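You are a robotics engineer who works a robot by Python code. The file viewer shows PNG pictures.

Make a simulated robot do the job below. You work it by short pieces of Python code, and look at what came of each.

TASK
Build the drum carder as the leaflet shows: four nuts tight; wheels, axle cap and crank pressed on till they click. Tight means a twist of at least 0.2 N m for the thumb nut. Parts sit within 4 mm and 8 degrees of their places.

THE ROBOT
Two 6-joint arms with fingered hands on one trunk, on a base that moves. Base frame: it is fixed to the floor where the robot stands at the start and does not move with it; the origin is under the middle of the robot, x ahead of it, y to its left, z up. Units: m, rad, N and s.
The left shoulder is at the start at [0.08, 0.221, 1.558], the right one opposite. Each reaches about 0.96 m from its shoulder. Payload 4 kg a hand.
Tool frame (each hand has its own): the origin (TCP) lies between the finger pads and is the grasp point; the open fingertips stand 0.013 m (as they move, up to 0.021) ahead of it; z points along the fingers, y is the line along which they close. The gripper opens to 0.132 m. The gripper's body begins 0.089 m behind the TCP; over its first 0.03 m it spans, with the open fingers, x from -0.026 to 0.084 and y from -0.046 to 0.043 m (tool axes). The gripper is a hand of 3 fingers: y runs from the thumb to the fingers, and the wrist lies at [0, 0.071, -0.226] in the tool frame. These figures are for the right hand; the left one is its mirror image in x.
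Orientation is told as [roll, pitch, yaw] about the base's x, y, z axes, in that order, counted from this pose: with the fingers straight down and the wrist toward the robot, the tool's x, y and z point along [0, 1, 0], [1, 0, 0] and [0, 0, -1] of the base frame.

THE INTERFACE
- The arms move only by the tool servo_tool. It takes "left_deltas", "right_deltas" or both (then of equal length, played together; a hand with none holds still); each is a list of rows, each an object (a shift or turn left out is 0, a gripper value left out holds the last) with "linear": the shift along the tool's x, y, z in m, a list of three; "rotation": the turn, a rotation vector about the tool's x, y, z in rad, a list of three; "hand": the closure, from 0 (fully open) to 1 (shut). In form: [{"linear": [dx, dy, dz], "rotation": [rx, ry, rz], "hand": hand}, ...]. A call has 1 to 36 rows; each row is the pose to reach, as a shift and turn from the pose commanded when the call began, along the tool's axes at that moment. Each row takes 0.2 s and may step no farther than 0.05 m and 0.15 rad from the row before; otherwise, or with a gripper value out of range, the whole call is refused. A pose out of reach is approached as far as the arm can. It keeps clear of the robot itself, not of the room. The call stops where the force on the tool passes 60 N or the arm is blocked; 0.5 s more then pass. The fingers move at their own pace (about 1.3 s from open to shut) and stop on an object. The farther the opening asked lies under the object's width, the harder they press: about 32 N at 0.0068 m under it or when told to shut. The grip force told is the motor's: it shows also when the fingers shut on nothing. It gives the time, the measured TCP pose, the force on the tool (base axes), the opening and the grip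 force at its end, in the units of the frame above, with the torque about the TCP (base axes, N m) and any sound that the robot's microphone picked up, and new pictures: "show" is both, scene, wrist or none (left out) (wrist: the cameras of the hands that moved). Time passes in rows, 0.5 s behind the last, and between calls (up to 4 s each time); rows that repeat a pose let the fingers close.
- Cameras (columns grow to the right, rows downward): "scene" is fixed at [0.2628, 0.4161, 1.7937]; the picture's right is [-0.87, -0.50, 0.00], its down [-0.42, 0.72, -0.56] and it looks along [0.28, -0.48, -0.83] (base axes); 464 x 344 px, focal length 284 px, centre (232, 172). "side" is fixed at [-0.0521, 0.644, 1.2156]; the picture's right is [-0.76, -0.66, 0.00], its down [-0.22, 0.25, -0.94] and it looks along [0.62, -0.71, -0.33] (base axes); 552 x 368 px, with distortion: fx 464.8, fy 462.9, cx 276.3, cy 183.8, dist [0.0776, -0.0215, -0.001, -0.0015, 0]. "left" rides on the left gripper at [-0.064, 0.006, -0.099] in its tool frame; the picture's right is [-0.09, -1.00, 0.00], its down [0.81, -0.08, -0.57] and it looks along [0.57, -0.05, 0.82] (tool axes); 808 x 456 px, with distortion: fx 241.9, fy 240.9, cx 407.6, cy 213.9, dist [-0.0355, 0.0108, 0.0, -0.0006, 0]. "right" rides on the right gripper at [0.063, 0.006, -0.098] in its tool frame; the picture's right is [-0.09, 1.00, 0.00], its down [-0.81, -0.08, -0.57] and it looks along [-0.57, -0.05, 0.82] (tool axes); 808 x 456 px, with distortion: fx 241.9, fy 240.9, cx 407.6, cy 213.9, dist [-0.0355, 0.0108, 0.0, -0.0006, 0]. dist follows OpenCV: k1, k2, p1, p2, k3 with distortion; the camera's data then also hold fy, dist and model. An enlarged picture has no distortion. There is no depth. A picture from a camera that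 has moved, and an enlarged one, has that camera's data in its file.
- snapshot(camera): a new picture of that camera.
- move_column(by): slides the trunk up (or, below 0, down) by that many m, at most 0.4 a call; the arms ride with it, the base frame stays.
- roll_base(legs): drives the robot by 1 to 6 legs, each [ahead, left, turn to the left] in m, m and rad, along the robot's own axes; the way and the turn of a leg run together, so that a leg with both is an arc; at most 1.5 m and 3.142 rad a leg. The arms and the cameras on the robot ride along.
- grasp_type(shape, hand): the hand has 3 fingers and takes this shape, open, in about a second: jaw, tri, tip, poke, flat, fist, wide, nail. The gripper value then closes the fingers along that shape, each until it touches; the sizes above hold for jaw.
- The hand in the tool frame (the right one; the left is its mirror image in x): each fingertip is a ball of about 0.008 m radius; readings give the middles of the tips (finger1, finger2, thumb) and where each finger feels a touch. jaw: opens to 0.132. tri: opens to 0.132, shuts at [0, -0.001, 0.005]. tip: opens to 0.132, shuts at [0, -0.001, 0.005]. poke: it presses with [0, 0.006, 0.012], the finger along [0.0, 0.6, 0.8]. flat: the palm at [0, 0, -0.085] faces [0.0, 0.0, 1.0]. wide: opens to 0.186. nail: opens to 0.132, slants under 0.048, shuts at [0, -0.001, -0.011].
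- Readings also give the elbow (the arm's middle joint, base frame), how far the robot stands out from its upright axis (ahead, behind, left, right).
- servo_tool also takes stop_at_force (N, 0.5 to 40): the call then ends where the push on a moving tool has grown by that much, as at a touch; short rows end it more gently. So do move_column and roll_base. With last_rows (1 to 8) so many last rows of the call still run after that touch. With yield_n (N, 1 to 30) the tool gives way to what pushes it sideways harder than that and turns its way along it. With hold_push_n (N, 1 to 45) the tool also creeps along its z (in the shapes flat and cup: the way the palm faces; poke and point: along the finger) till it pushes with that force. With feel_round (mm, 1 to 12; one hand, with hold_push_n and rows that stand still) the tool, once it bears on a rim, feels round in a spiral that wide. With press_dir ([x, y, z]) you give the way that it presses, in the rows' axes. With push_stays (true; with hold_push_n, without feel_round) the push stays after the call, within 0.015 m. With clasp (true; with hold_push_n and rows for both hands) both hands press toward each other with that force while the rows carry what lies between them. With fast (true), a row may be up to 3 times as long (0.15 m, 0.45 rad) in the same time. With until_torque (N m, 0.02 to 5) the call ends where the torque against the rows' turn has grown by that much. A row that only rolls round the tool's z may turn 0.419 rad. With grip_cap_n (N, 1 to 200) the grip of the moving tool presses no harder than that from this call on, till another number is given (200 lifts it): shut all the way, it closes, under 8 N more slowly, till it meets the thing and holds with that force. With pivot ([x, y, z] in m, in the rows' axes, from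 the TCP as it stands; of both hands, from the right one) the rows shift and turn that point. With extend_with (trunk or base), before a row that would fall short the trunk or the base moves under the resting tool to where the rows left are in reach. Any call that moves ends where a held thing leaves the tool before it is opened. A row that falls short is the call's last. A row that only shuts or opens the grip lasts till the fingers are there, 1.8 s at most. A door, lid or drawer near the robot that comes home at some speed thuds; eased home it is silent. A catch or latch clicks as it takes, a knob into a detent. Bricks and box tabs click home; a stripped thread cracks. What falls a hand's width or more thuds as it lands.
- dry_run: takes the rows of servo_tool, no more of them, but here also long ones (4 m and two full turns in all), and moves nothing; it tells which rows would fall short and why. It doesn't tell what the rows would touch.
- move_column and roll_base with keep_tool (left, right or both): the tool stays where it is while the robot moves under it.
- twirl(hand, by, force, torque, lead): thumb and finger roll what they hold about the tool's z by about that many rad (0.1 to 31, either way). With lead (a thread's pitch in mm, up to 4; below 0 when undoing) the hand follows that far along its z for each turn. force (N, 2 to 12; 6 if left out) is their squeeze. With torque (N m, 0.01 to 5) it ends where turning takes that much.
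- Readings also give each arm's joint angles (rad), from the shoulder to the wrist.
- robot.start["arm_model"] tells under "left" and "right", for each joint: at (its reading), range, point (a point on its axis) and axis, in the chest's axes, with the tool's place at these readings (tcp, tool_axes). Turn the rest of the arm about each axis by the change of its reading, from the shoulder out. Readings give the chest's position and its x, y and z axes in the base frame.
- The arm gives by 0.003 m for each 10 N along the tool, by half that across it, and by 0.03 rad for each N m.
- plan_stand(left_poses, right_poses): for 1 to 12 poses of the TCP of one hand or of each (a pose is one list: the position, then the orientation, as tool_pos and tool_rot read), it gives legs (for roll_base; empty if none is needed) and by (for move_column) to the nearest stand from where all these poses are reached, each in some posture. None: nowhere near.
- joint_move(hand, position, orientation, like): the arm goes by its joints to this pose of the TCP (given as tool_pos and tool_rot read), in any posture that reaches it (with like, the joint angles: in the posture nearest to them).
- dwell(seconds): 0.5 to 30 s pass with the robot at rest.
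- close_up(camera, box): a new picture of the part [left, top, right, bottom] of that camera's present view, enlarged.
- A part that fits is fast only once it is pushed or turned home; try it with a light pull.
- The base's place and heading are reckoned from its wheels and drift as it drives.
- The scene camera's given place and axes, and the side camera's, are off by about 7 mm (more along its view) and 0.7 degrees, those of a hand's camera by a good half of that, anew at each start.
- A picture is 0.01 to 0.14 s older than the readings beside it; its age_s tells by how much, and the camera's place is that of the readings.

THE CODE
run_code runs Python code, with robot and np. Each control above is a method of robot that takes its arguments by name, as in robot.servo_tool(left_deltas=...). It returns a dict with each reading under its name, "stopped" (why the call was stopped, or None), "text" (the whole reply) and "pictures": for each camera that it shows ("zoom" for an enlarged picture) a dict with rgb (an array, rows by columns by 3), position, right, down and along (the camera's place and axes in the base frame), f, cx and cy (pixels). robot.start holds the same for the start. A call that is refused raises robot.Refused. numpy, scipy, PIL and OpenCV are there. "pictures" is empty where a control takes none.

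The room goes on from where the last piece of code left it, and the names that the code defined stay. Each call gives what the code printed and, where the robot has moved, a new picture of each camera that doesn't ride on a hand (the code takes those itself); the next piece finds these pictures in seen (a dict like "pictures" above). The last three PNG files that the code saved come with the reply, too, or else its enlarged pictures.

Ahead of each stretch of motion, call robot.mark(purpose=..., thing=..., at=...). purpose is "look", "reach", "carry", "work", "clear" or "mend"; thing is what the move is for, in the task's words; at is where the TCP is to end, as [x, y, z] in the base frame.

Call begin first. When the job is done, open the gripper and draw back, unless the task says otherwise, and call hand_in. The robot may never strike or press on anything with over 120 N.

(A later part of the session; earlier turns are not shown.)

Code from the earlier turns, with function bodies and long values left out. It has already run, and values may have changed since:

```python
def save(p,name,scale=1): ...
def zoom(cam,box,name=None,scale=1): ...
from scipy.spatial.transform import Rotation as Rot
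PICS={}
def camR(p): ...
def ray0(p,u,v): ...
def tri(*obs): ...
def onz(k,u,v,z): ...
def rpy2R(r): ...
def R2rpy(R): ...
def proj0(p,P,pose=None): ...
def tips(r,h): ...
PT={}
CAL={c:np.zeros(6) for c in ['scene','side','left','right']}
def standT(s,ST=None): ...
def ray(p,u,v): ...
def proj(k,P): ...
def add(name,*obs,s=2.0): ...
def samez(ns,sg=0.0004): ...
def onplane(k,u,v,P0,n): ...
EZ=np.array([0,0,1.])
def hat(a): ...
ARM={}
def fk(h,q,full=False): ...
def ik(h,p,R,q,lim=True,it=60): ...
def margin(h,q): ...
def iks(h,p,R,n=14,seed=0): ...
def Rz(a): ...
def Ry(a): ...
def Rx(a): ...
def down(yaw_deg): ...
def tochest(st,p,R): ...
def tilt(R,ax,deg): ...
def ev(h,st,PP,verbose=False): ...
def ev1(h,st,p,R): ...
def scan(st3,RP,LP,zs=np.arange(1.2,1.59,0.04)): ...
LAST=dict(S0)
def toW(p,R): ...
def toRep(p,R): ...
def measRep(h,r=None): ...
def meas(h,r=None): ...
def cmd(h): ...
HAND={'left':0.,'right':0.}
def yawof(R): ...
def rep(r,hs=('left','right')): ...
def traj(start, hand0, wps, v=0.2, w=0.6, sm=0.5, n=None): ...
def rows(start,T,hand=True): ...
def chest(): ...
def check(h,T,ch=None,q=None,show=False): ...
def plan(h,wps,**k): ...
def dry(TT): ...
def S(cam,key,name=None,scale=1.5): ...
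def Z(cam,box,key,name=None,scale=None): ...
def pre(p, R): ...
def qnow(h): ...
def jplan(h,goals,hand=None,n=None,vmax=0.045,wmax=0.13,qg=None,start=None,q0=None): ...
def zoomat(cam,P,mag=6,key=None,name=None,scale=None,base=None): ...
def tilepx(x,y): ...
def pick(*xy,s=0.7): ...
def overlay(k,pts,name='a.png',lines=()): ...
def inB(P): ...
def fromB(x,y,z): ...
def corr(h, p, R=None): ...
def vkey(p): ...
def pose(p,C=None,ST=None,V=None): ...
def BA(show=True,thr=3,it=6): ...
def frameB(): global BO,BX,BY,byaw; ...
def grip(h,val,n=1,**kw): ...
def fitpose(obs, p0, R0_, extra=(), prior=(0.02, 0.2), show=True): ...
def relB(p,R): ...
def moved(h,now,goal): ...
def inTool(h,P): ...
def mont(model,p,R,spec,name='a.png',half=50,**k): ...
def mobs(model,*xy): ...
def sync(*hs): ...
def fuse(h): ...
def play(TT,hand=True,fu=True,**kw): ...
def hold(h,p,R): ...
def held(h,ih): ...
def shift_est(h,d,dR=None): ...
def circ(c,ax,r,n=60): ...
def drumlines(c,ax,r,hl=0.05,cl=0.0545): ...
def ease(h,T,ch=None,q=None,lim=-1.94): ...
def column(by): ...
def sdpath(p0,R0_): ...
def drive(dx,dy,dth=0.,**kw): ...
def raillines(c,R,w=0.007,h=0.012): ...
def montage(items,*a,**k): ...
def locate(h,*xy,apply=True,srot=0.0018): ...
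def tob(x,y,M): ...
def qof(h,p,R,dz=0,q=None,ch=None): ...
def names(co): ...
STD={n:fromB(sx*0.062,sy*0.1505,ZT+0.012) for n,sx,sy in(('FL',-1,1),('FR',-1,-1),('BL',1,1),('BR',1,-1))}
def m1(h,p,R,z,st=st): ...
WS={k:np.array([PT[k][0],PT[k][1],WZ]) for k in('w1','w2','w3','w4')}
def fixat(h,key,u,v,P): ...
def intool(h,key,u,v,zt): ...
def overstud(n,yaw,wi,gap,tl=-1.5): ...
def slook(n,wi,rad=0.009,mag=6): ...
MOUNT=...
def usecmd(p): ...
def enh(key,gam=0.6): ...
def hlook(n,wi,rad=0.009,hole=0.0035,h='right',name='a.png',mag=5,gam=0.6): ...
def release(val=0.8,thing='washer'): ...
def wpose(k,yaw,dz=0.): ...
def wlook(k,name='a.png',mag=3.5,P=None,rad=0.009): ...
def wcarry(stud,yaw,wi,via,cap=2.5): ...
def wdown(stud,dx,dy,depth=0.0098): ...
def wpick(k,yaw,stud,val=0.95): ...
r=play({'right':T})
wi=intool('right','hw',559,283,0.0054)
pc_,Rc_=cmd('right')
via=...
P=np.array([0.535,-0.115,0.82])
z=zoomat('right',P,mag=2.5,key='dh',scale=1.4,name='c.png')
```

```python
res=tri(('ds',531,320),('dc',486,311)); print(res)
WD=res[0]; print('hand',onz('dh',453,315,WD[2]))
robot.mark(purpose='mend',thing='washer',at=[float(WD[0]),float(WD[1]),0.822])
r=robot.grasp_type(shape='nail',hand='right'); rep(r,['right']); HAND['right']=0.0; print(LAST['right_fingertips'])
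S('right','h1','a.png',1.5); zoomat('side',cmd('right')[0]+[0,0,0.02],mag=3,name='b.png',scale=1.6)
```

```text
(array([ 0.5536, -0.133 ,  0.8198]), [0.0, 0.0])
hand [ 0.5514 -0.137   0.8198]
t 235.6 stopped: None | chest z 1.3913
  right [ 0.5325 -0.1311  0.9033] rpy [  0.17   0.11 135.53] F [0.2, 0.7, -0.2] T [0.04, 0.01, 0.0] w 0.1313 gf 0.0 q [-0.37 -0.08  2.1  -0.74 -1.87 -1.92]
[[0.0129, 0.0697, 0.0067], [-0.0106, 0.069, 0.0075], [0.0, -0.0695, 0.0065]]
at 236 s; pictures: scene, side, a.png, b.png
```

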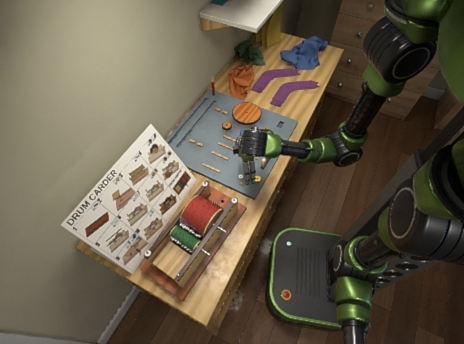

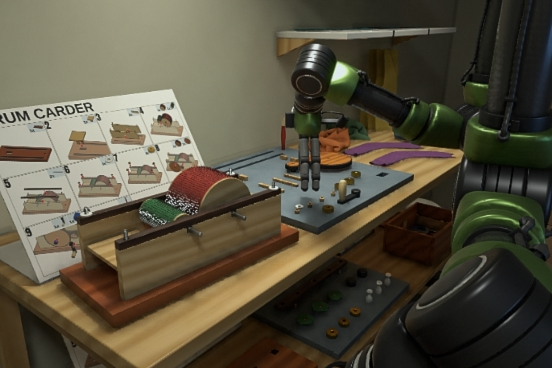

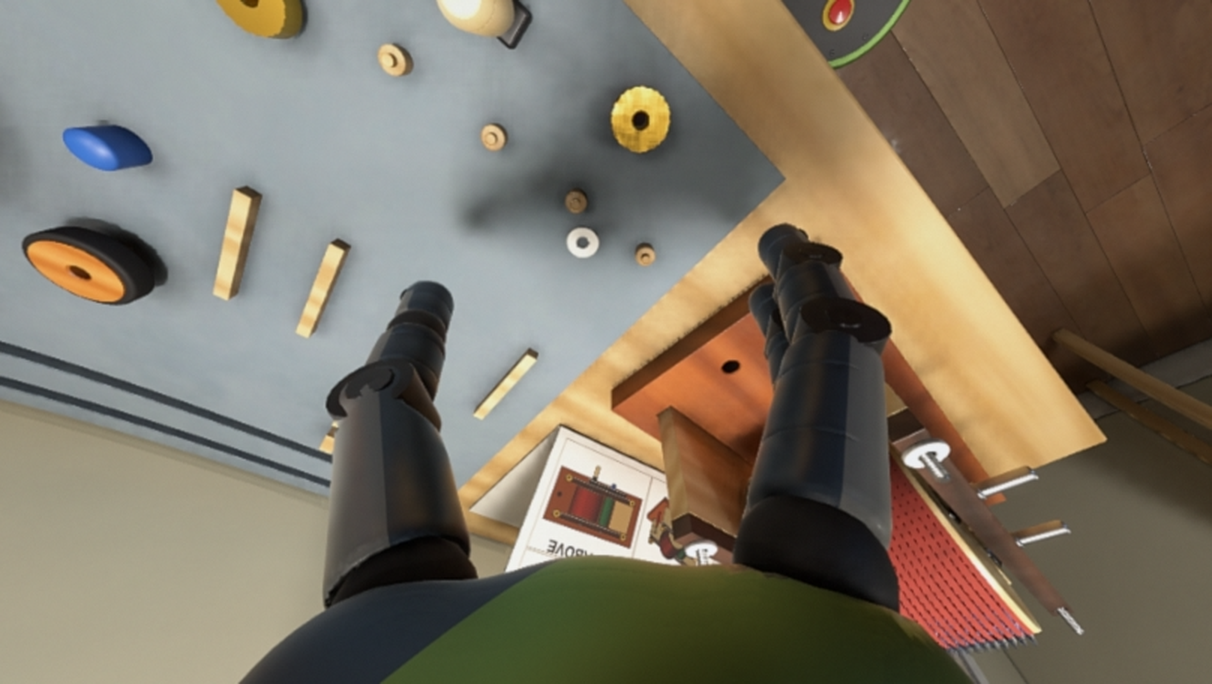

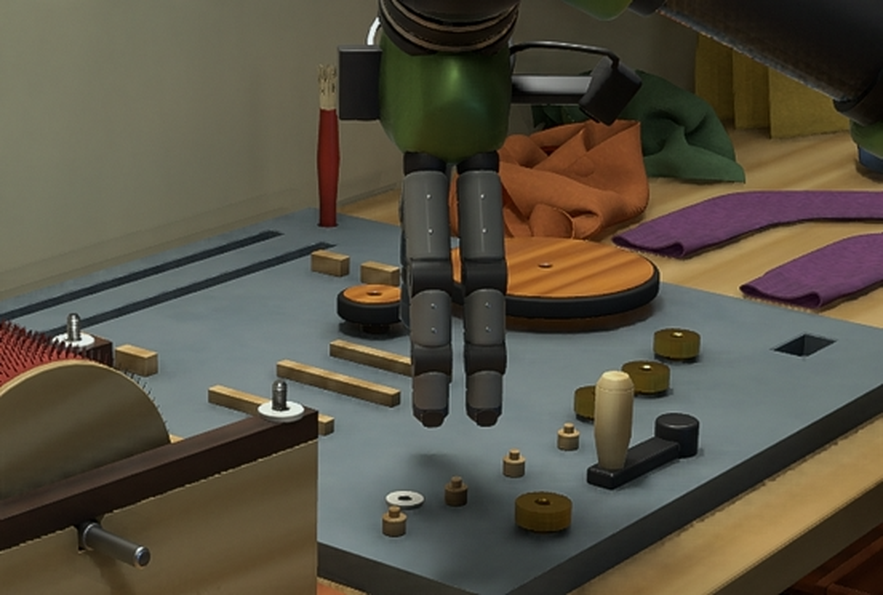

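```python
z=PICS['dh']; fixat('right','dh',453,315,WD) if False else None
p=np.array([WD[0],WD[1],0.858]); R=down(140)
T=plan('right',[(p,R,0.79)],v=0.08,sm=0.3); check('right',T)
r=play({'right':T},grip_cap_n=5); print(LAST['right_fingertips'])
z=zoomat('right',WD,mag=2,key='hw',scale=1.5); usecmd(z); enh('hw',0.7); overlay('hw',{'w':WD},'a.png',[circ(WD,EZ,0.009)]); print(proj('hw',WD))
zoomat('side',cmd('right')[0],mag=5,name='b.png',scale=1.6); zoomat('scene',cmd('right')[0],mag=6,name='c.png',scale=1.8)
```

```text
check right 7 rows; margin(row,joint) (np.float64(0.178), 1, 4) max dq 0.03 ik err 0.0 q end [-0.32 -0.08  1.97 -0.69 -1.69 -1.92]
t 237.7 stopped: None | chest z 1.3913
  right [ 0.5548 -0.1325  0.8574] rpy [ -0.11   0.23 139.77] F [-0.1, 0.4, 0.3] T [-0.03, 0.0, 0.01] w 0.0336 gf 2.2 q [-0.32 -0.09  1.97 -0.69 -1.69 -1.91]
  > right joints allow a turn about the tool's z of: [0.524, -1.047]
[[0.012, 0.026, -0.0099], [-0.0113, 0.0254, -0.0098], [-0.0002, -0.0253, -0.0106]]
[595.6788 345.0066]
at 238 s; pictures: scene, side, a.png, b.png, c.png
```

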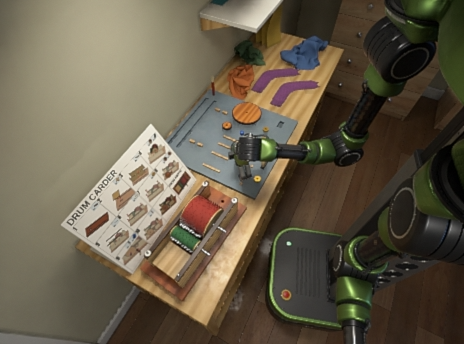

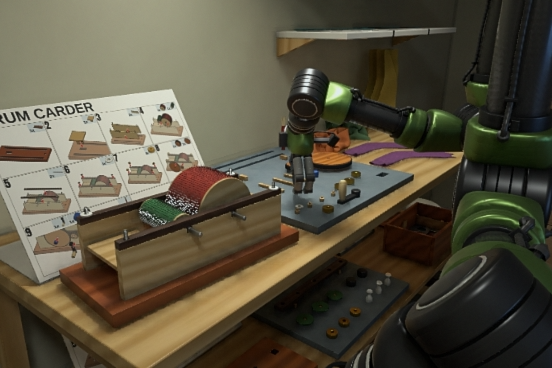

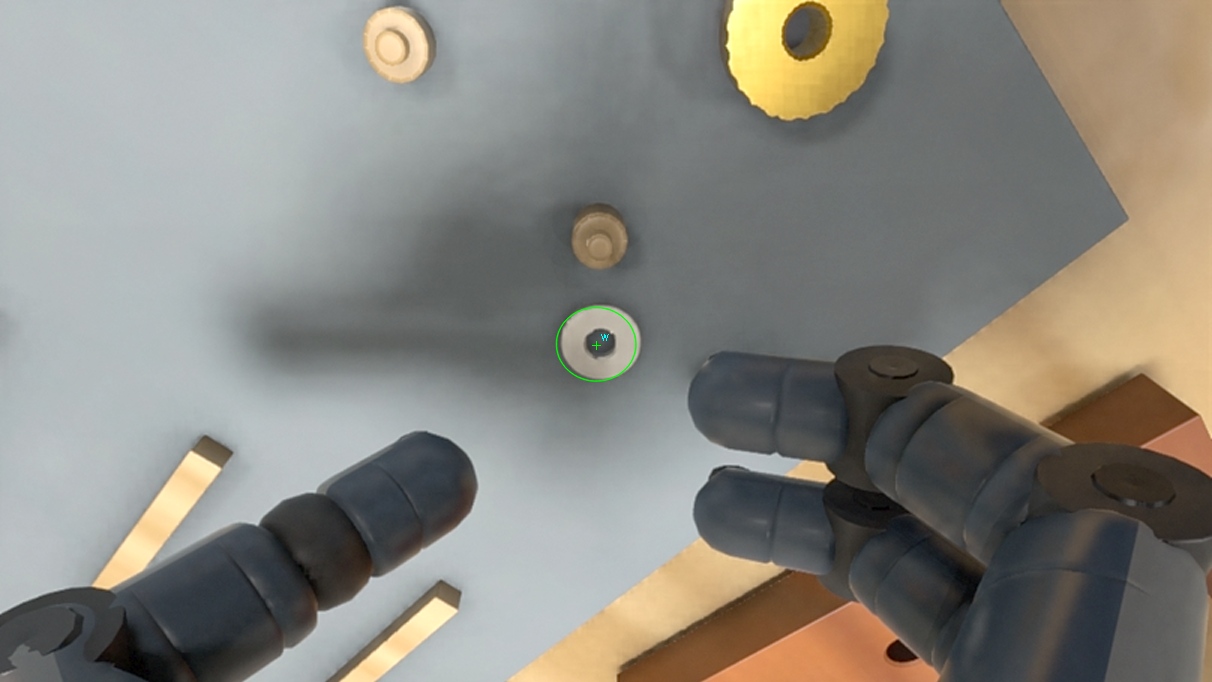

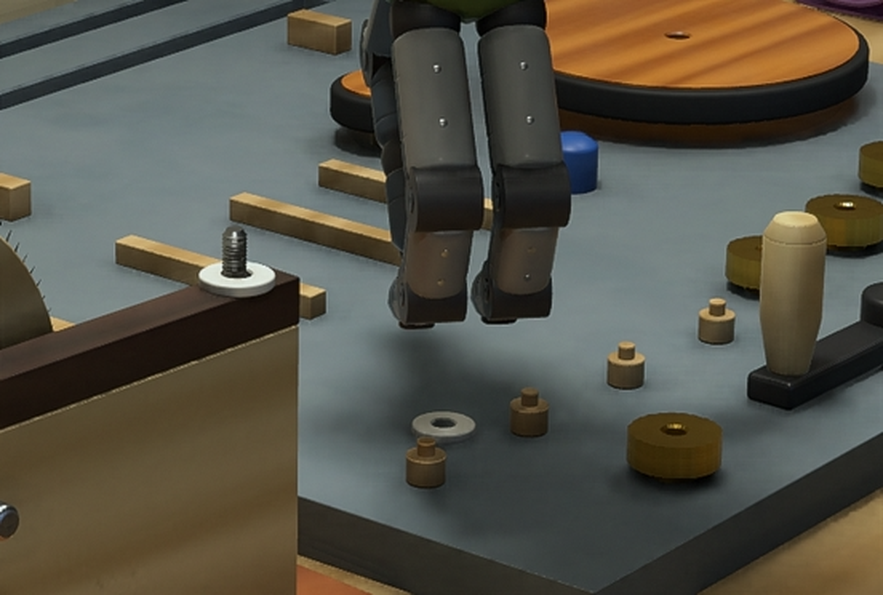

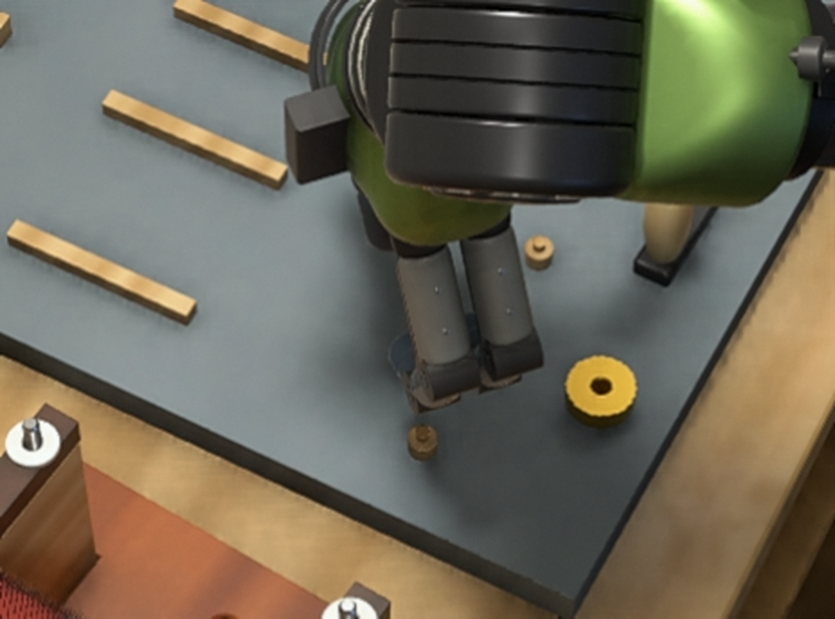

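```python
def toolpt(key,u,v,xt):
    p=PICS[key]; o,R=pose(p); P=onplane(key,u,v,o+R[:,2]*0.1,R[:,2]); d=R.T@(P-o)   # ray in the calibrated camera frame
    mo,mR=MOUNT['right']; c=CAL['right']; oo=mo+mR@c[3:]; RR=mR@Rot.from_rotvec(c[:3]).as_matrix(); d=RR@d
    return ((oo+d*(xt-oo[0])/d[0])*1000).round(1)
print('open  ball',toolpt('h1',783,247,0.012),'DIP',toolpt('h1',822,256,0.0215),'PIP',toolpt('h1',846,320,0.0225))
print('slant ball',toolpt('hw',738,400,0.012),'DIP',toolpt('hw',893,366,0.0215),'PIP',toolpt('hw',1133,484,0.0225))
print('slant thumb ball',toolpt('hw',432,480,0.0),'DIP',toolpt('hw',315,548,0.0))
print('sticks',onz('dc',205,240,0.8255),onz('dc',316,75,0.8255))
print('pegs',onz('dc',490,397,0.829),onz('dc',563,280,0.829),'hand',onz('hw',599,247,0.829),onz('hw',600,343,0.8198))
```

```text
open  ball [12.  62.   7.5] DIP [ 21.5  60.3 -19.7] PIP [ 22.5  50.4 -50.2]
slant ball [ 12.   24.  -11.6] DIP [ 21.5  43.1 -22.1] PIP [ 22.5  56.2 -52.6]
slant thumb ball [  0.  -28.  -10.3] DIP [  0.  -43.2 -26.6]
sticks [ 0.64   -0.1096  0.8255] [ 0.6422 -0.181   0.8255]
pegs [ 0.5349 -0.1016  0.829 ] [ 0.5358 -0.1492  0.829 ] hand [ 0.5354 -0.1501  0.829 ] [ 0.5525 -0.1327  0.8198]
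at 238 s; pictures: none, as the robot has not moved
```

```python
fixat('right','hw',600,343,WD)
R=down(121); p=WD-R@np.array([0,-0.001,0]); p[2]=0.8215
T=plan('right',[(p+[0,0,0.016],R,0.84),(p,R,0.84,0.03)],v=0.06,w=0.4,sm=0.3); check('right',T)
r=play({'right':T},fu=False,stop_at_force=3); print(LAST['right_fingertips'])
z=zoomat('right',WD,mag=2.5,key='hw',scale=1.5); usecmd(z); enh('hw',0.6); overlay('hw',{'w':WD},'a.png',[circ(WD,EZ,0.009)]); print(proj('hw',WD))
zoomat('side',WD,mag=6,name='b.png',scale=1.8)
```

```text
shift est mm [ 1.  -0.3  0. ]
 check right 9 rows; margin(row,joint) (np.float64(0.164), 5, 4) max dq 0.07 ik err 0.0 q end [-0.32 -0.04  1.81 -0.71 -1.82 -1.59]
t 240.0 stopped: None | chest z 1.3913
  right [ 0.5528 -0.1331  0.821 ] rpy [  0.06   0.   120.69] F [0.5, 0.1, 0.0] T [-0.05, 0.0, -0.01] w 0.0211 gf 0.1 q [-0.33 -0.04  1.82 -0.71 -1.82 -1.59]
  > right joints allow a turn about the tool's z of: [0.175, -1.396]
[[0.012, 0.0192, -0.0107], [-0.0119, 0.0197, -0.0103], [-0.0003, -0.0202, -0.0121]]
[601.5867 350.5016]
at 240 s; pictures: scene, side, a.png, b.png
```

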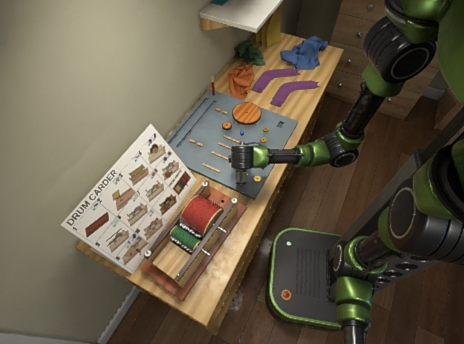

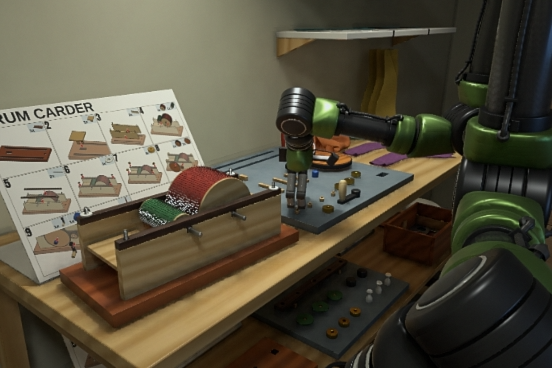

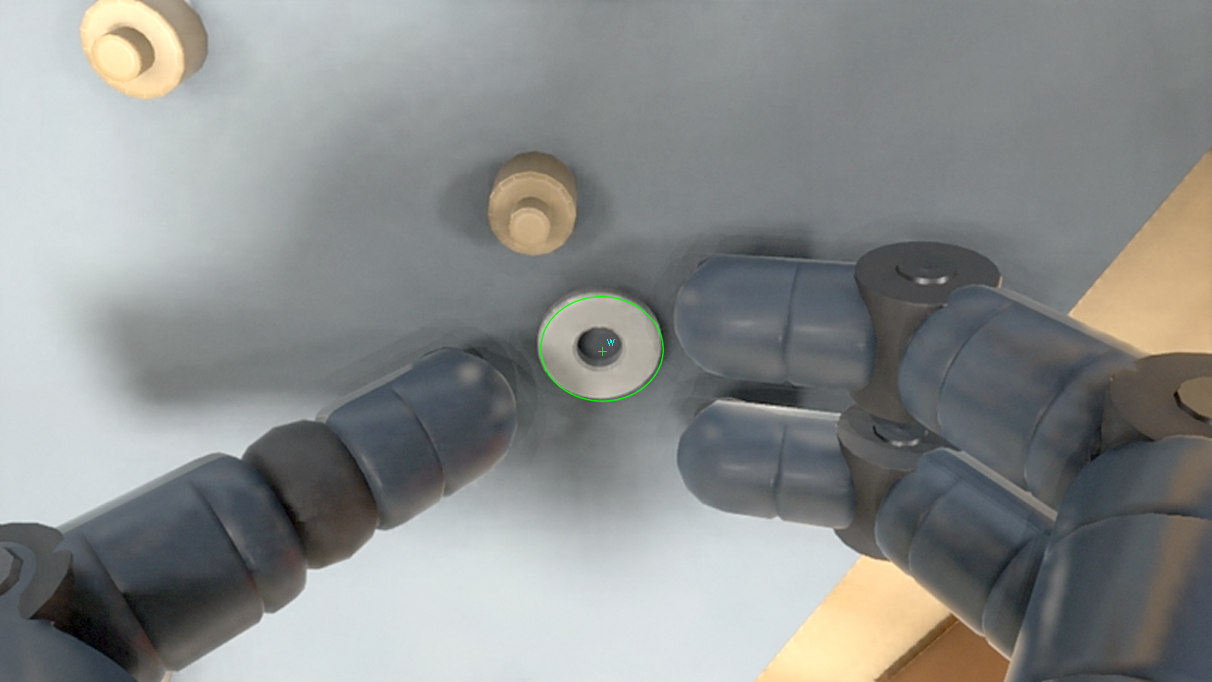

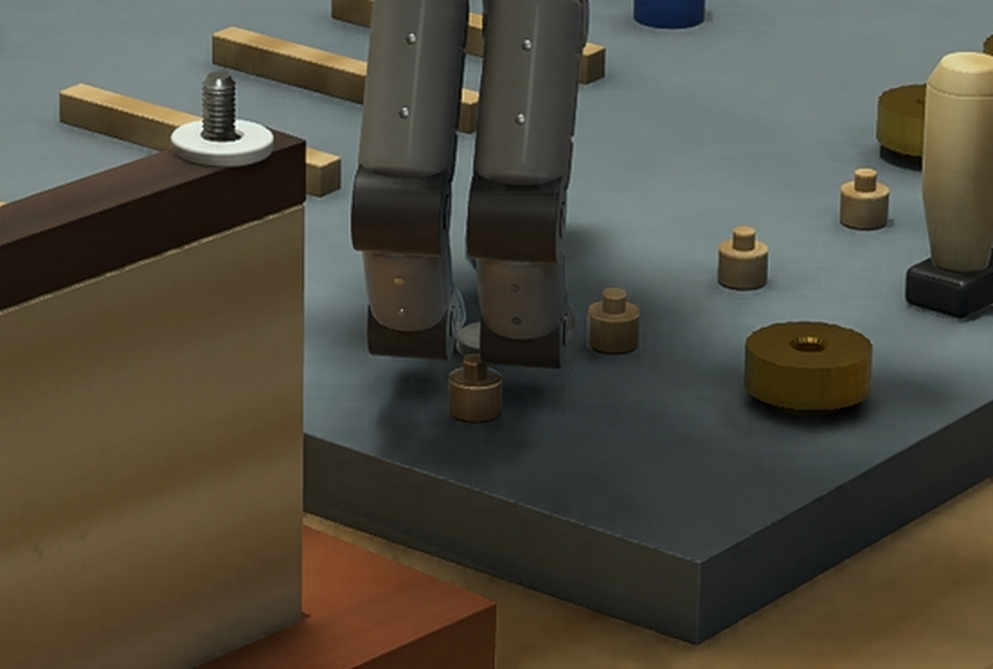

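```python
pc_,Rc_=cmd('right'); R=Rc_@Rot.from_rotvec([np.radians(-1.5),0,0]).as_matrix()
r=play({'right':[(pc_+[0,0,-0.001],R,0.84)]*5},hold_push_n=3); print(LAST['right_fingertips'])
pc_,Rc_=cmd('right')
r=play({'right':[(pc_,Rc_,1.0)]*4},hold_push_n=3,grip_cap_n=5); print(LAST['right_fingertips'])
z=zoomat('right',WD,mag=4,key='hw',scale=1.5); usecmd(z); enh('hw',0.6); overlay('hw',{'w':WD},'a.png',[circ(WD,EZ,0.009)]); print(proj('hw',WD))
zoomat('side',WD,mag=6,name='b.png',scale=1.8)
```

```text
t 241.4 stopped: None | chest z 1.3914
  right [ 0.5534 -0.1323  0.8176] rpy [  0.06  -1.55 120.86] F [0.5, -1.5, 2.5] T [-0.07, 0.0, -0.02] w 0.0214 gf 0.1 q [-0.31 -0.05  1.81 -0.69 -1.81 -1.59]
  > left_mean force: [0.04, -0.24, 0.35]
  > right_mean force: [0.39, -0.21, 0.87]
  > right_touch: [-, -, [0.0002, -0.0182, -0.0016]]
  > right joints allow a turn about the tool's z of: [0.349, -1.396]
  (resynced)
[[0.012, 0.0192, -0.0107], [-0.0119, 0.0197, -0.0103], [-0.0003, -0.0202, -0.0121]]
t 242.8 stopped: None | chest z 1.3913
  right [ 0.5533 -0.1322  0.8172] rpy [  0.06  -1.55 120.86] F [-0.6, 0.5, 2.4] T [0.0, 0.0, 0.0] w 0.0047 gf 4.9 q [-0.31 -0.05  1.81 -0.69 -1.81 -1.59]
  > left_mean force: [-0.17, 0.17, -0.26]
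  > right_mean force: [0.12, -0.08, 2.97]
  > right_touch: [[0.0075, 0.0057, -0.0034], [-0.0073, 0.0043, -0.0027], [-0.001, -0.0068, -0.0049]]
  > right joints allow a turn about the tool's z of: [0.349, -1.396]
  (resynced)
[[0.0116, 0.0112, -0.0102], [-0.0115, 0.0088, -0.01], [0.0, -0.0111, -0.0133]]
[592.0306 344.8308]
at 243 s; pictures: scene, side, a.png, b.png
```

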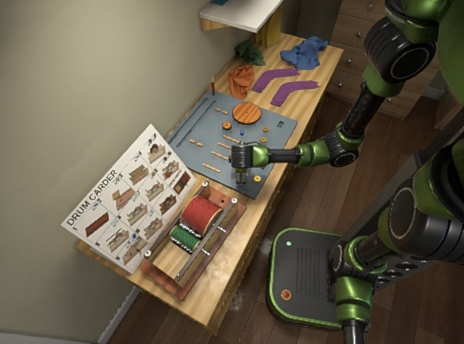

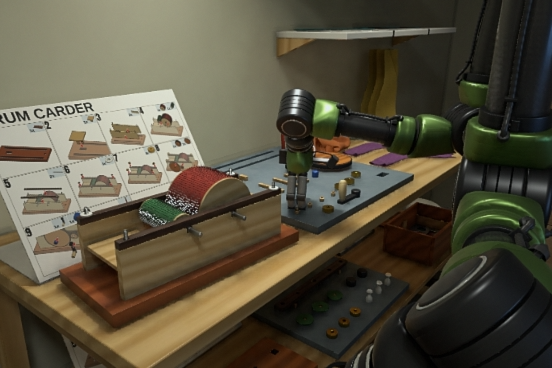

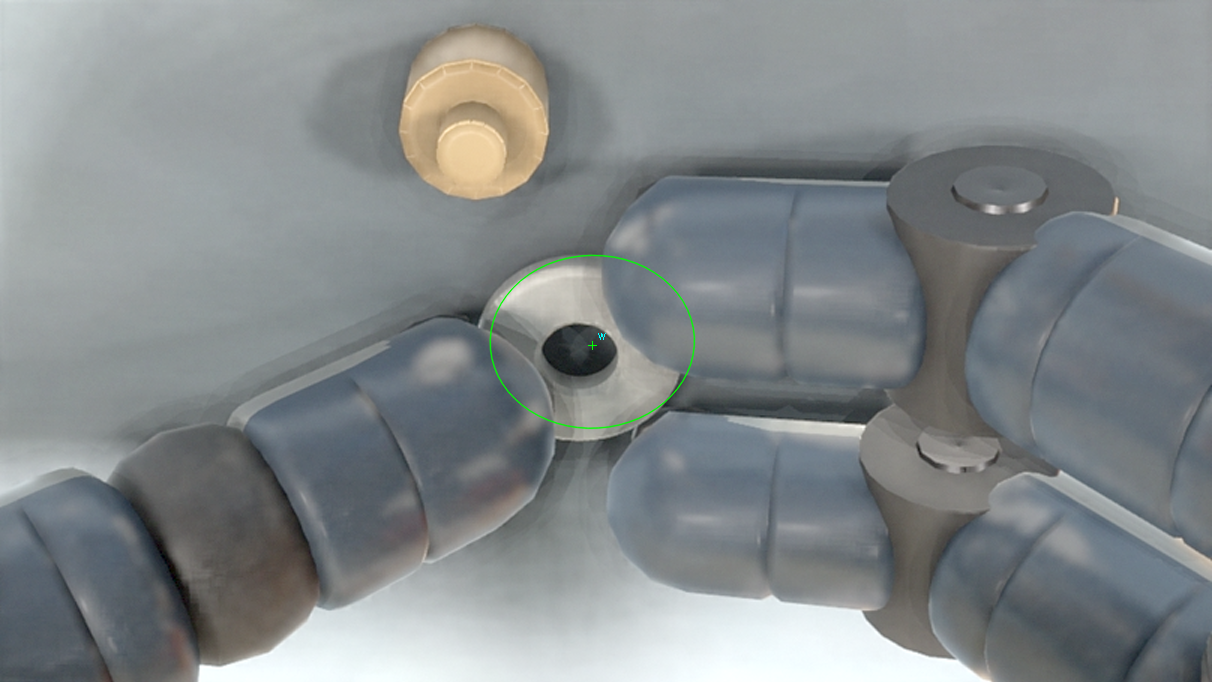

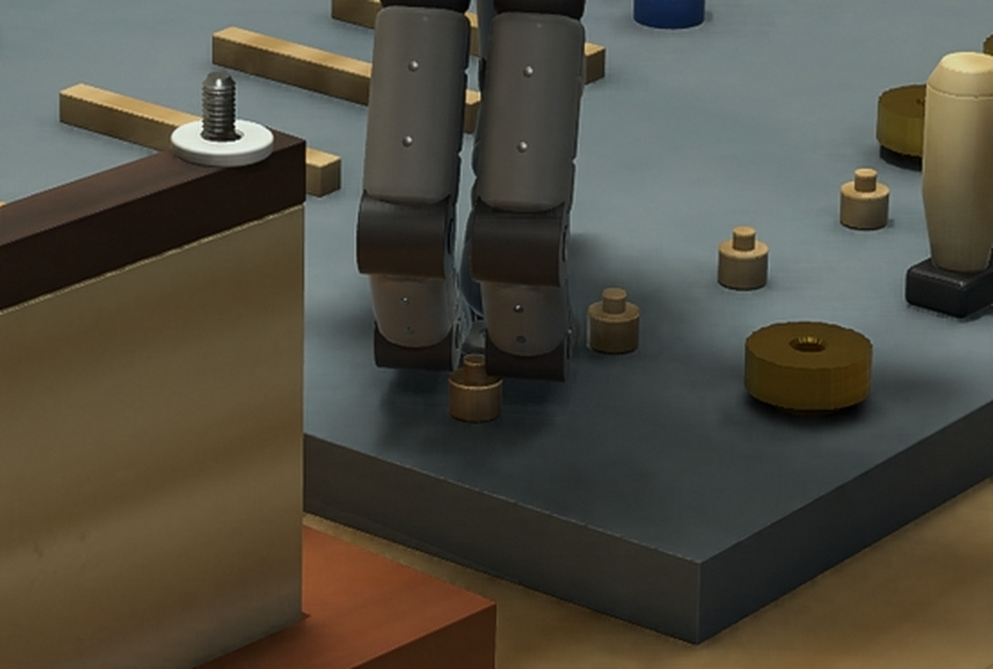

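```python
pc_,Rc_=cmd('right')
robot.mark(purpose='carry',thing='washer',at=[float(x) for x in STD['FL']+[0,0,0.004]])
r=play({'right':[(pc_+[0,0,d],Rc_,1.0) for d in(0.004,0.011,0.018)]},fu=False); print(LAST['right_fingertips'])
pc_,Rc_=cmd('right'); wlook('in hand',mag=5,P=pc_+Rc_@np.array([0,-0.001,-0.004]))
zoomat('side',pc_,mag=6,name='b.png',scale=1.8)
```

```text
t 243.9 stopped: None | chest z 1.3913
  right [ 0.5526 -0.1343  0.8332] rpy [  0.06  -1.55 120.86] F [0.4, -0.1, 0.3] T [0.0, 0.0, 0.0] w 0.0037 gf 5.0 q [-0.31 -0.04  1.86 -0.7  -1.84 -1.62]
  > right_touch: [[0.007, 0.0051, -0.0027], [-0.0071, 0.0033, -0.0041], [-0.0011, -0.0084, -0.0026]]
  > right joints allow a turn about the tool's z of: [0.175, -1.396]
[[0.0114, 0.0095, -0.0102], [-0.0115, 0.0088, -0.01], [0.0002, -0.0112, -0.0121]]
pred px [520.4742 288.7381]
at 244 s; pictures: scene, side, a.png, b.png
```

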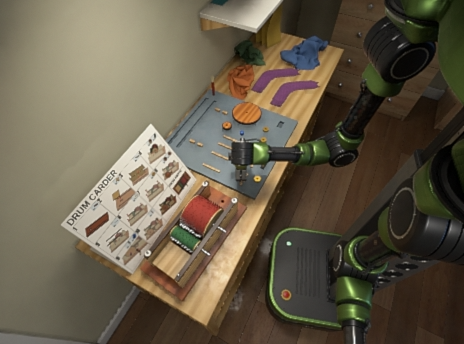

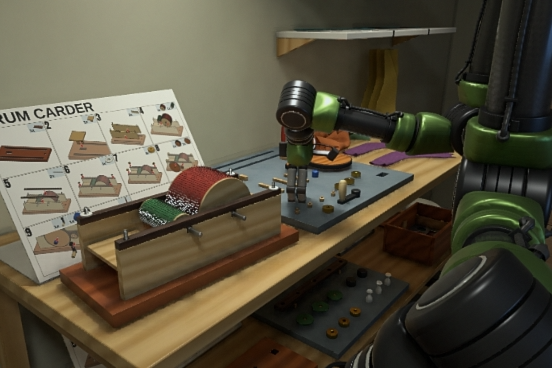

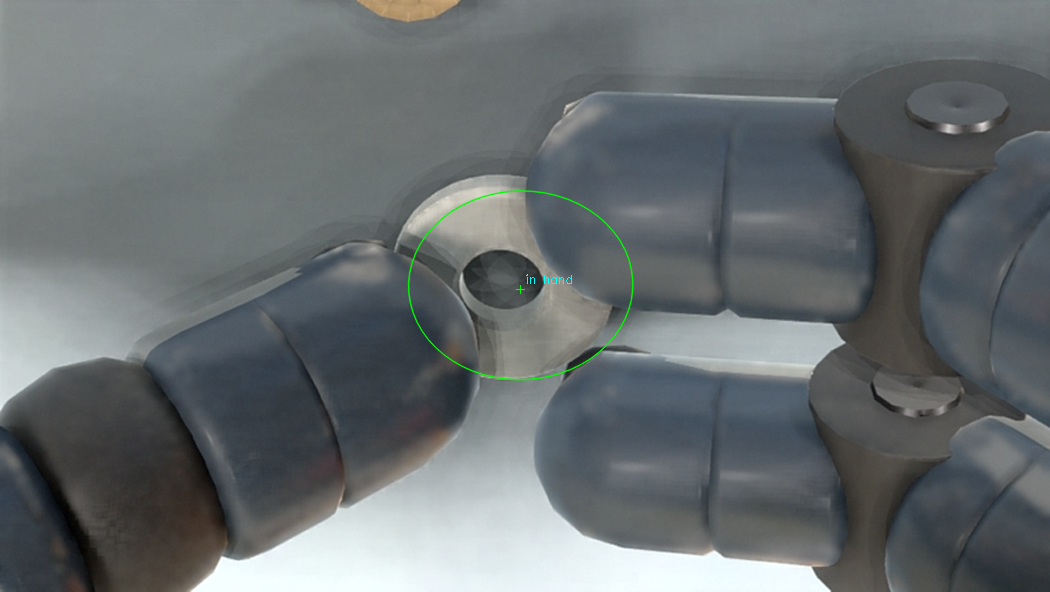

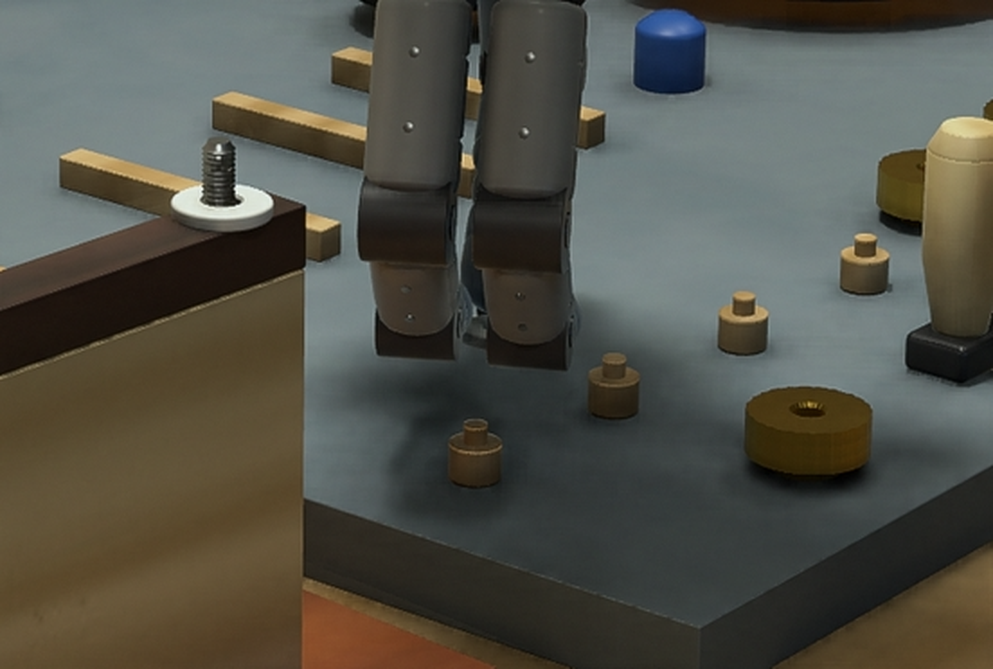

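```python
wi=intool('right','hw',503,289,-0.003); print(wi)
pc_,Rc_=cmd('right')
via=[(pc_+[0,0.003,0.055],down(130),None,0.12),(np.array([0.535,-0.05,0.96]),down(168)),(np.array([0.51,0.11,0.98]),down(186)),(STD['FL']+[-0.003,-0.07,0.045],down(192))]
wcarry('FL',192,wi,via,cap=5)
```

```text
[-0.0005 -0.0025 -0.003 ]
 check right 22 rows; margin(row,joint) (np.float64(0.144), 2, 4) max dq 0.16 ik err 0.0 q end [-0.87  0.83  0.84 -0.59 -1.32 -2.06]
t 249.3 stopped: None | chest z 1.3915
  right [0.5104 0.3197 0.933 ] rpy [  -0.17   -0.46 -168.19] F [0.6, 0.4, -0.1] T [-0.01, 0.0, 0.0] w 0.0036 gf 4.9 q [-0.88  0.8   0.88 -0.6  -1.33 -2.06]
  > right_touch: [[0.0066, 0.0049, -0.0031], [-0.0075, 0.0033, -0.003], [-0.0001, -0.0094, -0.0033]]
  > right joints allow a turn about the tool's z of: [0.524, -0.698]
[[0.0117, 0.0104, -0.0111], [-0.0115, 0.0088, -0.01], [0.0002, -0.0112, -0.0121]]
W [610.4 393.9] tip [606.5 359.5] foot [608.6 260.6] corners [array([662.4, 422.5]), array([497.4, 398.8])]
at 249 s; pictures: scene, side, a.png
```

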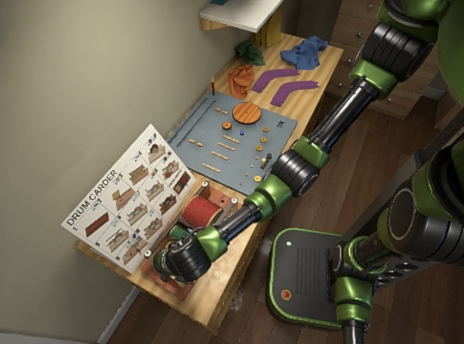

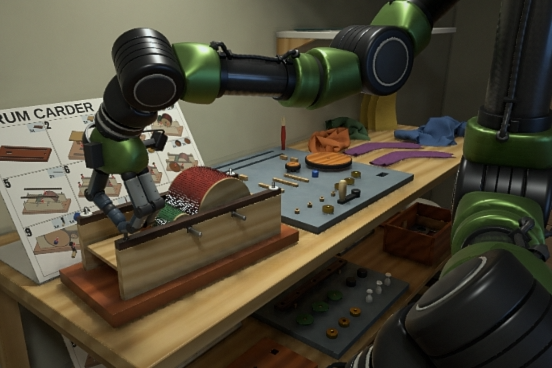

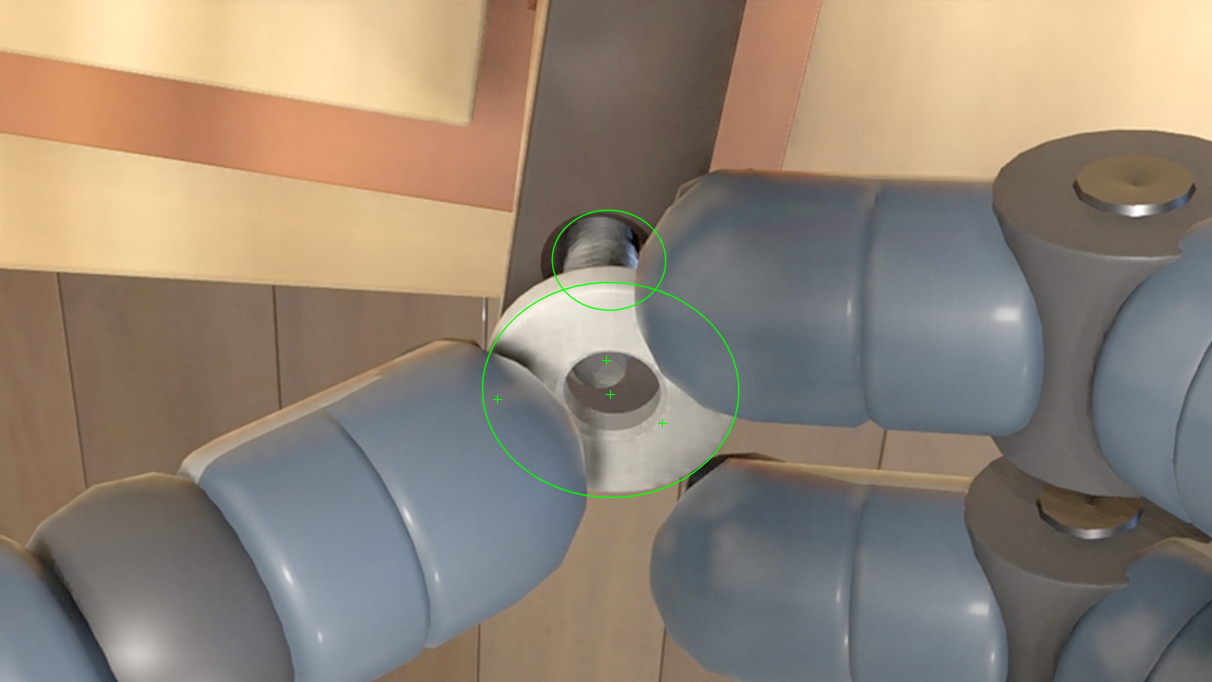

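```python
wdown('FL',-0.0003,-0.0006,depth=0.0095)
zoomat('side',STD['FL']+[0,0,0.012],mag=6,name='b.png',scale=1.6)
```

```text
t 250.8 stopped: None | chest z 1.3915
  right [0.5119 0.3197 0.9239] rpy [  -0.06   -0.46 -168.19] F [1.4, 0.1, -0.4] T [0.01, -0.01, -0.03] w 0.0036 gf 4.9 q [-0.88  0.81  0.84 -0.6  -1.3  -2.05]
  > right_touch: [[0.0069, 0.0055, -0.0035], [-0.0069, 0.0038, -0.0035], [-0.0003, -0.0091, -0.0038]]
  > right joints allow a turn about the tool's z of: [0.524, -0.698]
W [602.6 356.1] tip [605.4 391.1] foot [607.1 280.2] corners [array([663.5, 447.5]), array([489.4, 423.1])]
at 251 s; pictures: scene, side, a.png, b.png
```

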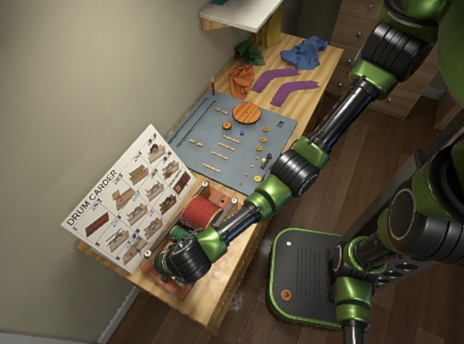

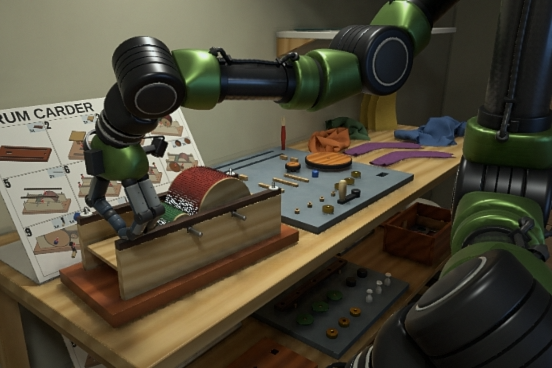

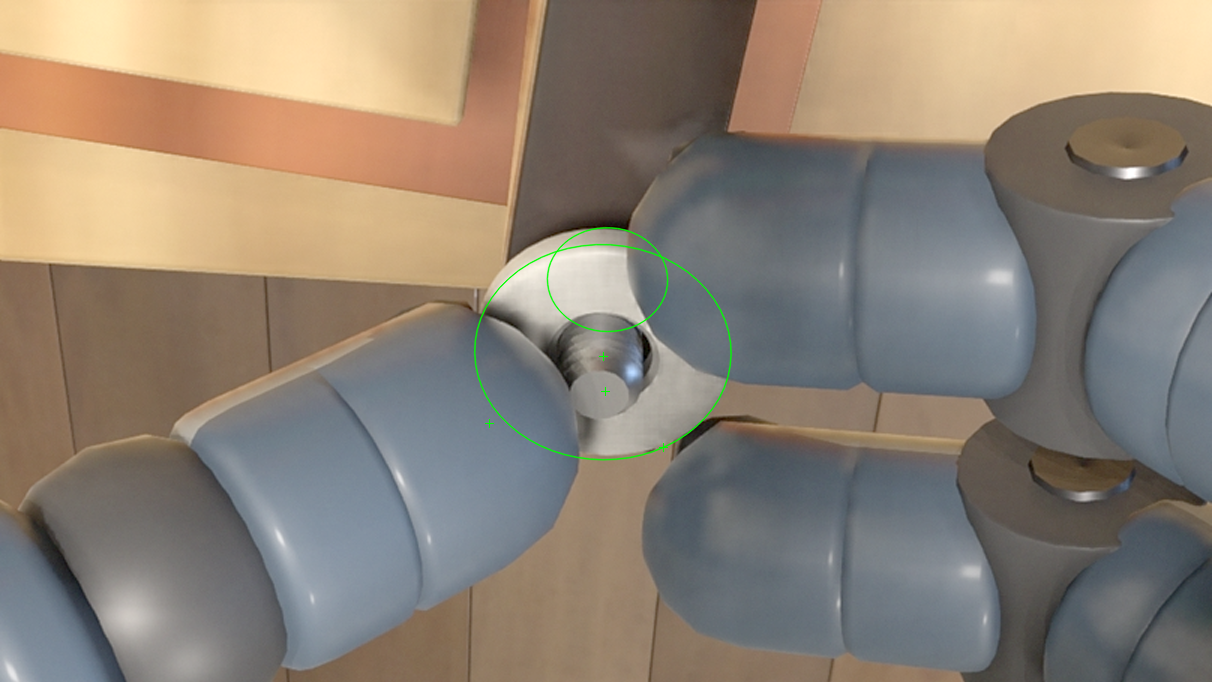

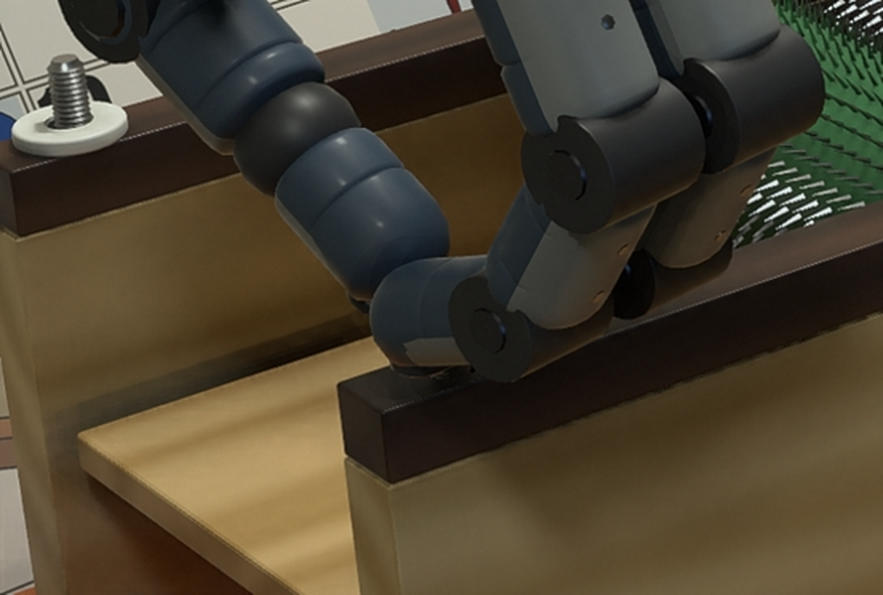

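```python
release(0.8)
zoomat('right',STD['FL'],mag=4,name='a.png',scale=1.0)
def yawrange(h,P,z,st=st,step=6,mm=0.05):
    pcs=[]; ok=[]
    sh=np.array([st[0],st[1],0])+Rz(np.radians(st[2]))@np.r_[ARM[h]['pt'][1][:2],0]; az=np.degrees(np.arctan2(P[1]-sh[1],P[0]-sh[0]))
    s=''
    for rel in range(-180,181,step*2):
        m=m1(h,P,down(az+rel),z,st)[0]; s+='#' if m>mm else '.'
    return '%4.0f d=%.2f %s'%(az,np.hypot(*(P-sh)[:2]),s)
for h,ns in(('right',('BR','FR','FL','BL')),('left',('FL','BL','BR','FR'))):
    for n in ns:
        for z in(1.33,1.39,1.45,1.51,1.57):
            print(h,n,z,yawrange(h,STD[n]+[0,0,0.02],z))
```

```text
t 252.0 stopped: None | chest z 1.3915
  right [0.512  0.3196 0.924 ] rpy [  -0.17   -0.46 -168.19] F [0.2, 0.0, 0.6] T [-0.01, 0.02, -0.01] w 0.0263 gf 0.0 q [-0.88  0.81  0.84 -0.6  -1.3  -2.05]
  > left_mean force: [-0.13, 0.05, -0.11]
  > right_mean force: [0.03, 0.13, 0.19]
  > right joints allow a turn about the tool's z of: [0.524, -0.698]
right BR 1.33   39 d=0.50 ..#####.................######.
right BR 1.39   39 d=0.50 .#######...............#######.
right BR 1.45   39 d=0.50 .########.............########.
right BR 1.51   39 d=0.50 .#########...........#########.
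right BR 1.57   39 d=0.50 .############.....############.
right FR 1.33   50 d=0.41 ..####...................####..
right FR 1.39   50 d=0.41 .######.................######.
right FR 1.45   50 d=0.41 .#######...............#######.
right FR 1.51   50 d=0.41 .########.............########.
right FR 1.57   50 d=0.41 .##########.........##########.
right FL 1.33   65 d=0.68 .########.............########.
right FL 1.39   65 d=0.68 .#######...............#######.
right FL 1.45   65 d=0.68 .#####...................#####.
right FL 1.51   65 d=0.68 .###.......................###.
right FL 1.57   65 d=0.68 ...............................
right BL 1.33   56 d=0.73 .#####...................#####.
right BL 1.39   56 d=0.73 .###.......................###.
right BL 1.45   56 d=0.73 ...............................
right BL 1.51   56 d=0.73 ...............................
right BL 1.57   56 d=0.73 ...............................
left FL 1.33   25 d=0.49 ..#####.................######.
left FL 1.39   25 d=0.49 .#######...............#######.
left FL 1.45   25 d=0.49 .########.............########.
left FL 1.51   25 d=0.49 .#########...........#########.
left FL 1.57   25 d=0.49 .###########.......###########.
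left BL 1.33   19 d=0.60 .#######...............#######.
left BL 1.39   19 d=0.60 .########.............########.
left BL 1.45   19 d=0.60 .###########.......###########.
left BL 1.51   19 d=0.60 .#########...........#########.
left BL 1.57   19 d=0.60 .#######...............#######.
left BR 1.33  -10 d=0.56 .#######...............#######.
left BR 1.39  -10 d=0.56 .########.............########.
left BR 1.45  -10 d=0.56 .#########...........#########.
left BR 1.51  -10 d=0.56 .###########.......###########.
left BR 1.57  -10 d=0.56 .##########.........##########.
left FR 1.33  -12 d=0.43 ..####...................####..
left FR 1.39  -12 d=0.43 .######.................######.
left FR 1.45  -12 d=0.43 .#######...............#######.
left FR 1.51  -12 d=0.43 .########.............########.
left FR 1.57  -12 d=0.43 .##########.........##########.
at 252 s; pictures: scene, side, a.png
```

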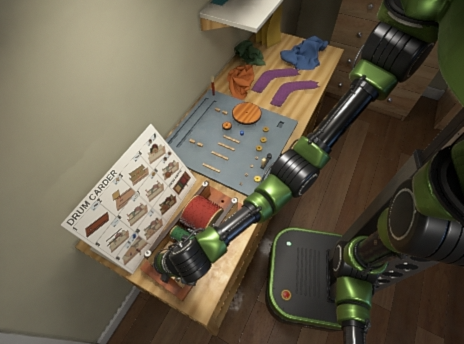

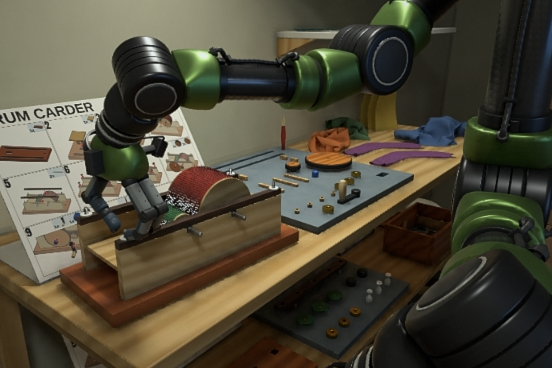

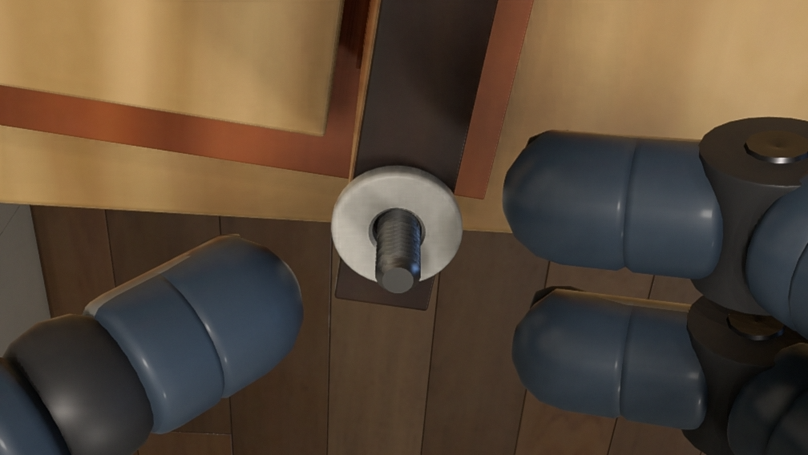

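```python
NZT=0.8310
NS={k:np.array([PT[k][0],PT[k][1],NZT]) for k in('nut1','nut2','nut3','nut4')}
pc_,Rc_=cmd('right'); R=down(152); p=NS['nut4']+[0,0,0.04]
T=plan('right',[(pc_+[0,0,0.025],None,None,0.08),(np.array([0.505,0.22,0.98]),down(190)),(np.array([0.5,0.10,0.99]),down(186)),(np.array([0.495,-0.05,0.965]),down(170)),(p+[0,0.01,0.03],R),(p,R,None,0.12)],v=0.25,w=0.75)
T=ease('right',T); check('right',T)
robot.mark(purpose='reach',thing='thumb nut',at=[float(x) for x in NS['nut4']])
r=play({'right':T})
r=robot.grasp_type(shape='tip',hand='right'); rep(r,['right']); HAND['right']=0.0; print(LAST['right_fingertips'])
wlook('nut4',P=NS['nut4'],rad=0.013,mag=3)
```

```text
check right 16 rows; margin(row,joint) (np.float64(0.204), 9, 4) max dq 0.24 ik err 0.0 q end [-0.4  -0.29  2.19 -0.66 -1.63 -2.02]
t 256.7 stopped: None | chest z 1.3921
  right [ 0.4863 -0.152   0.8714] rpy [  0.17   0.23 152.21] F [-0.2, 0.0, -1.1] T [0.01, 0.02, 0.02] w 0.0261 gf 0.1 q [-0.42 -0.29  2.19 -0.66 -1.63 -2.02]
  > right joints allow a turn about the tool's z of: [0.524, -0.873]
t 257.6 stopped: None | chest z 1.3921
  right [ 0.4862 -0.152   0.8713] rpy [  0.17   0.23 152.21] F [1.0, 0.2, 0.0] T [0.01, -0.01, 0.02] w 0.1304 gf 0.2 q [-0.42 -0.29  2.19 -0.66 -1.63 -2.02]
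[[0.0119, 0.0732, 0.0048], [-0.0117, 0.0731, 0.005], [-0.0002, -0.0734, 0.0055]]
pred px [516.6732 306.9473]
at 258 s; pictures: scene, side, a.png
```

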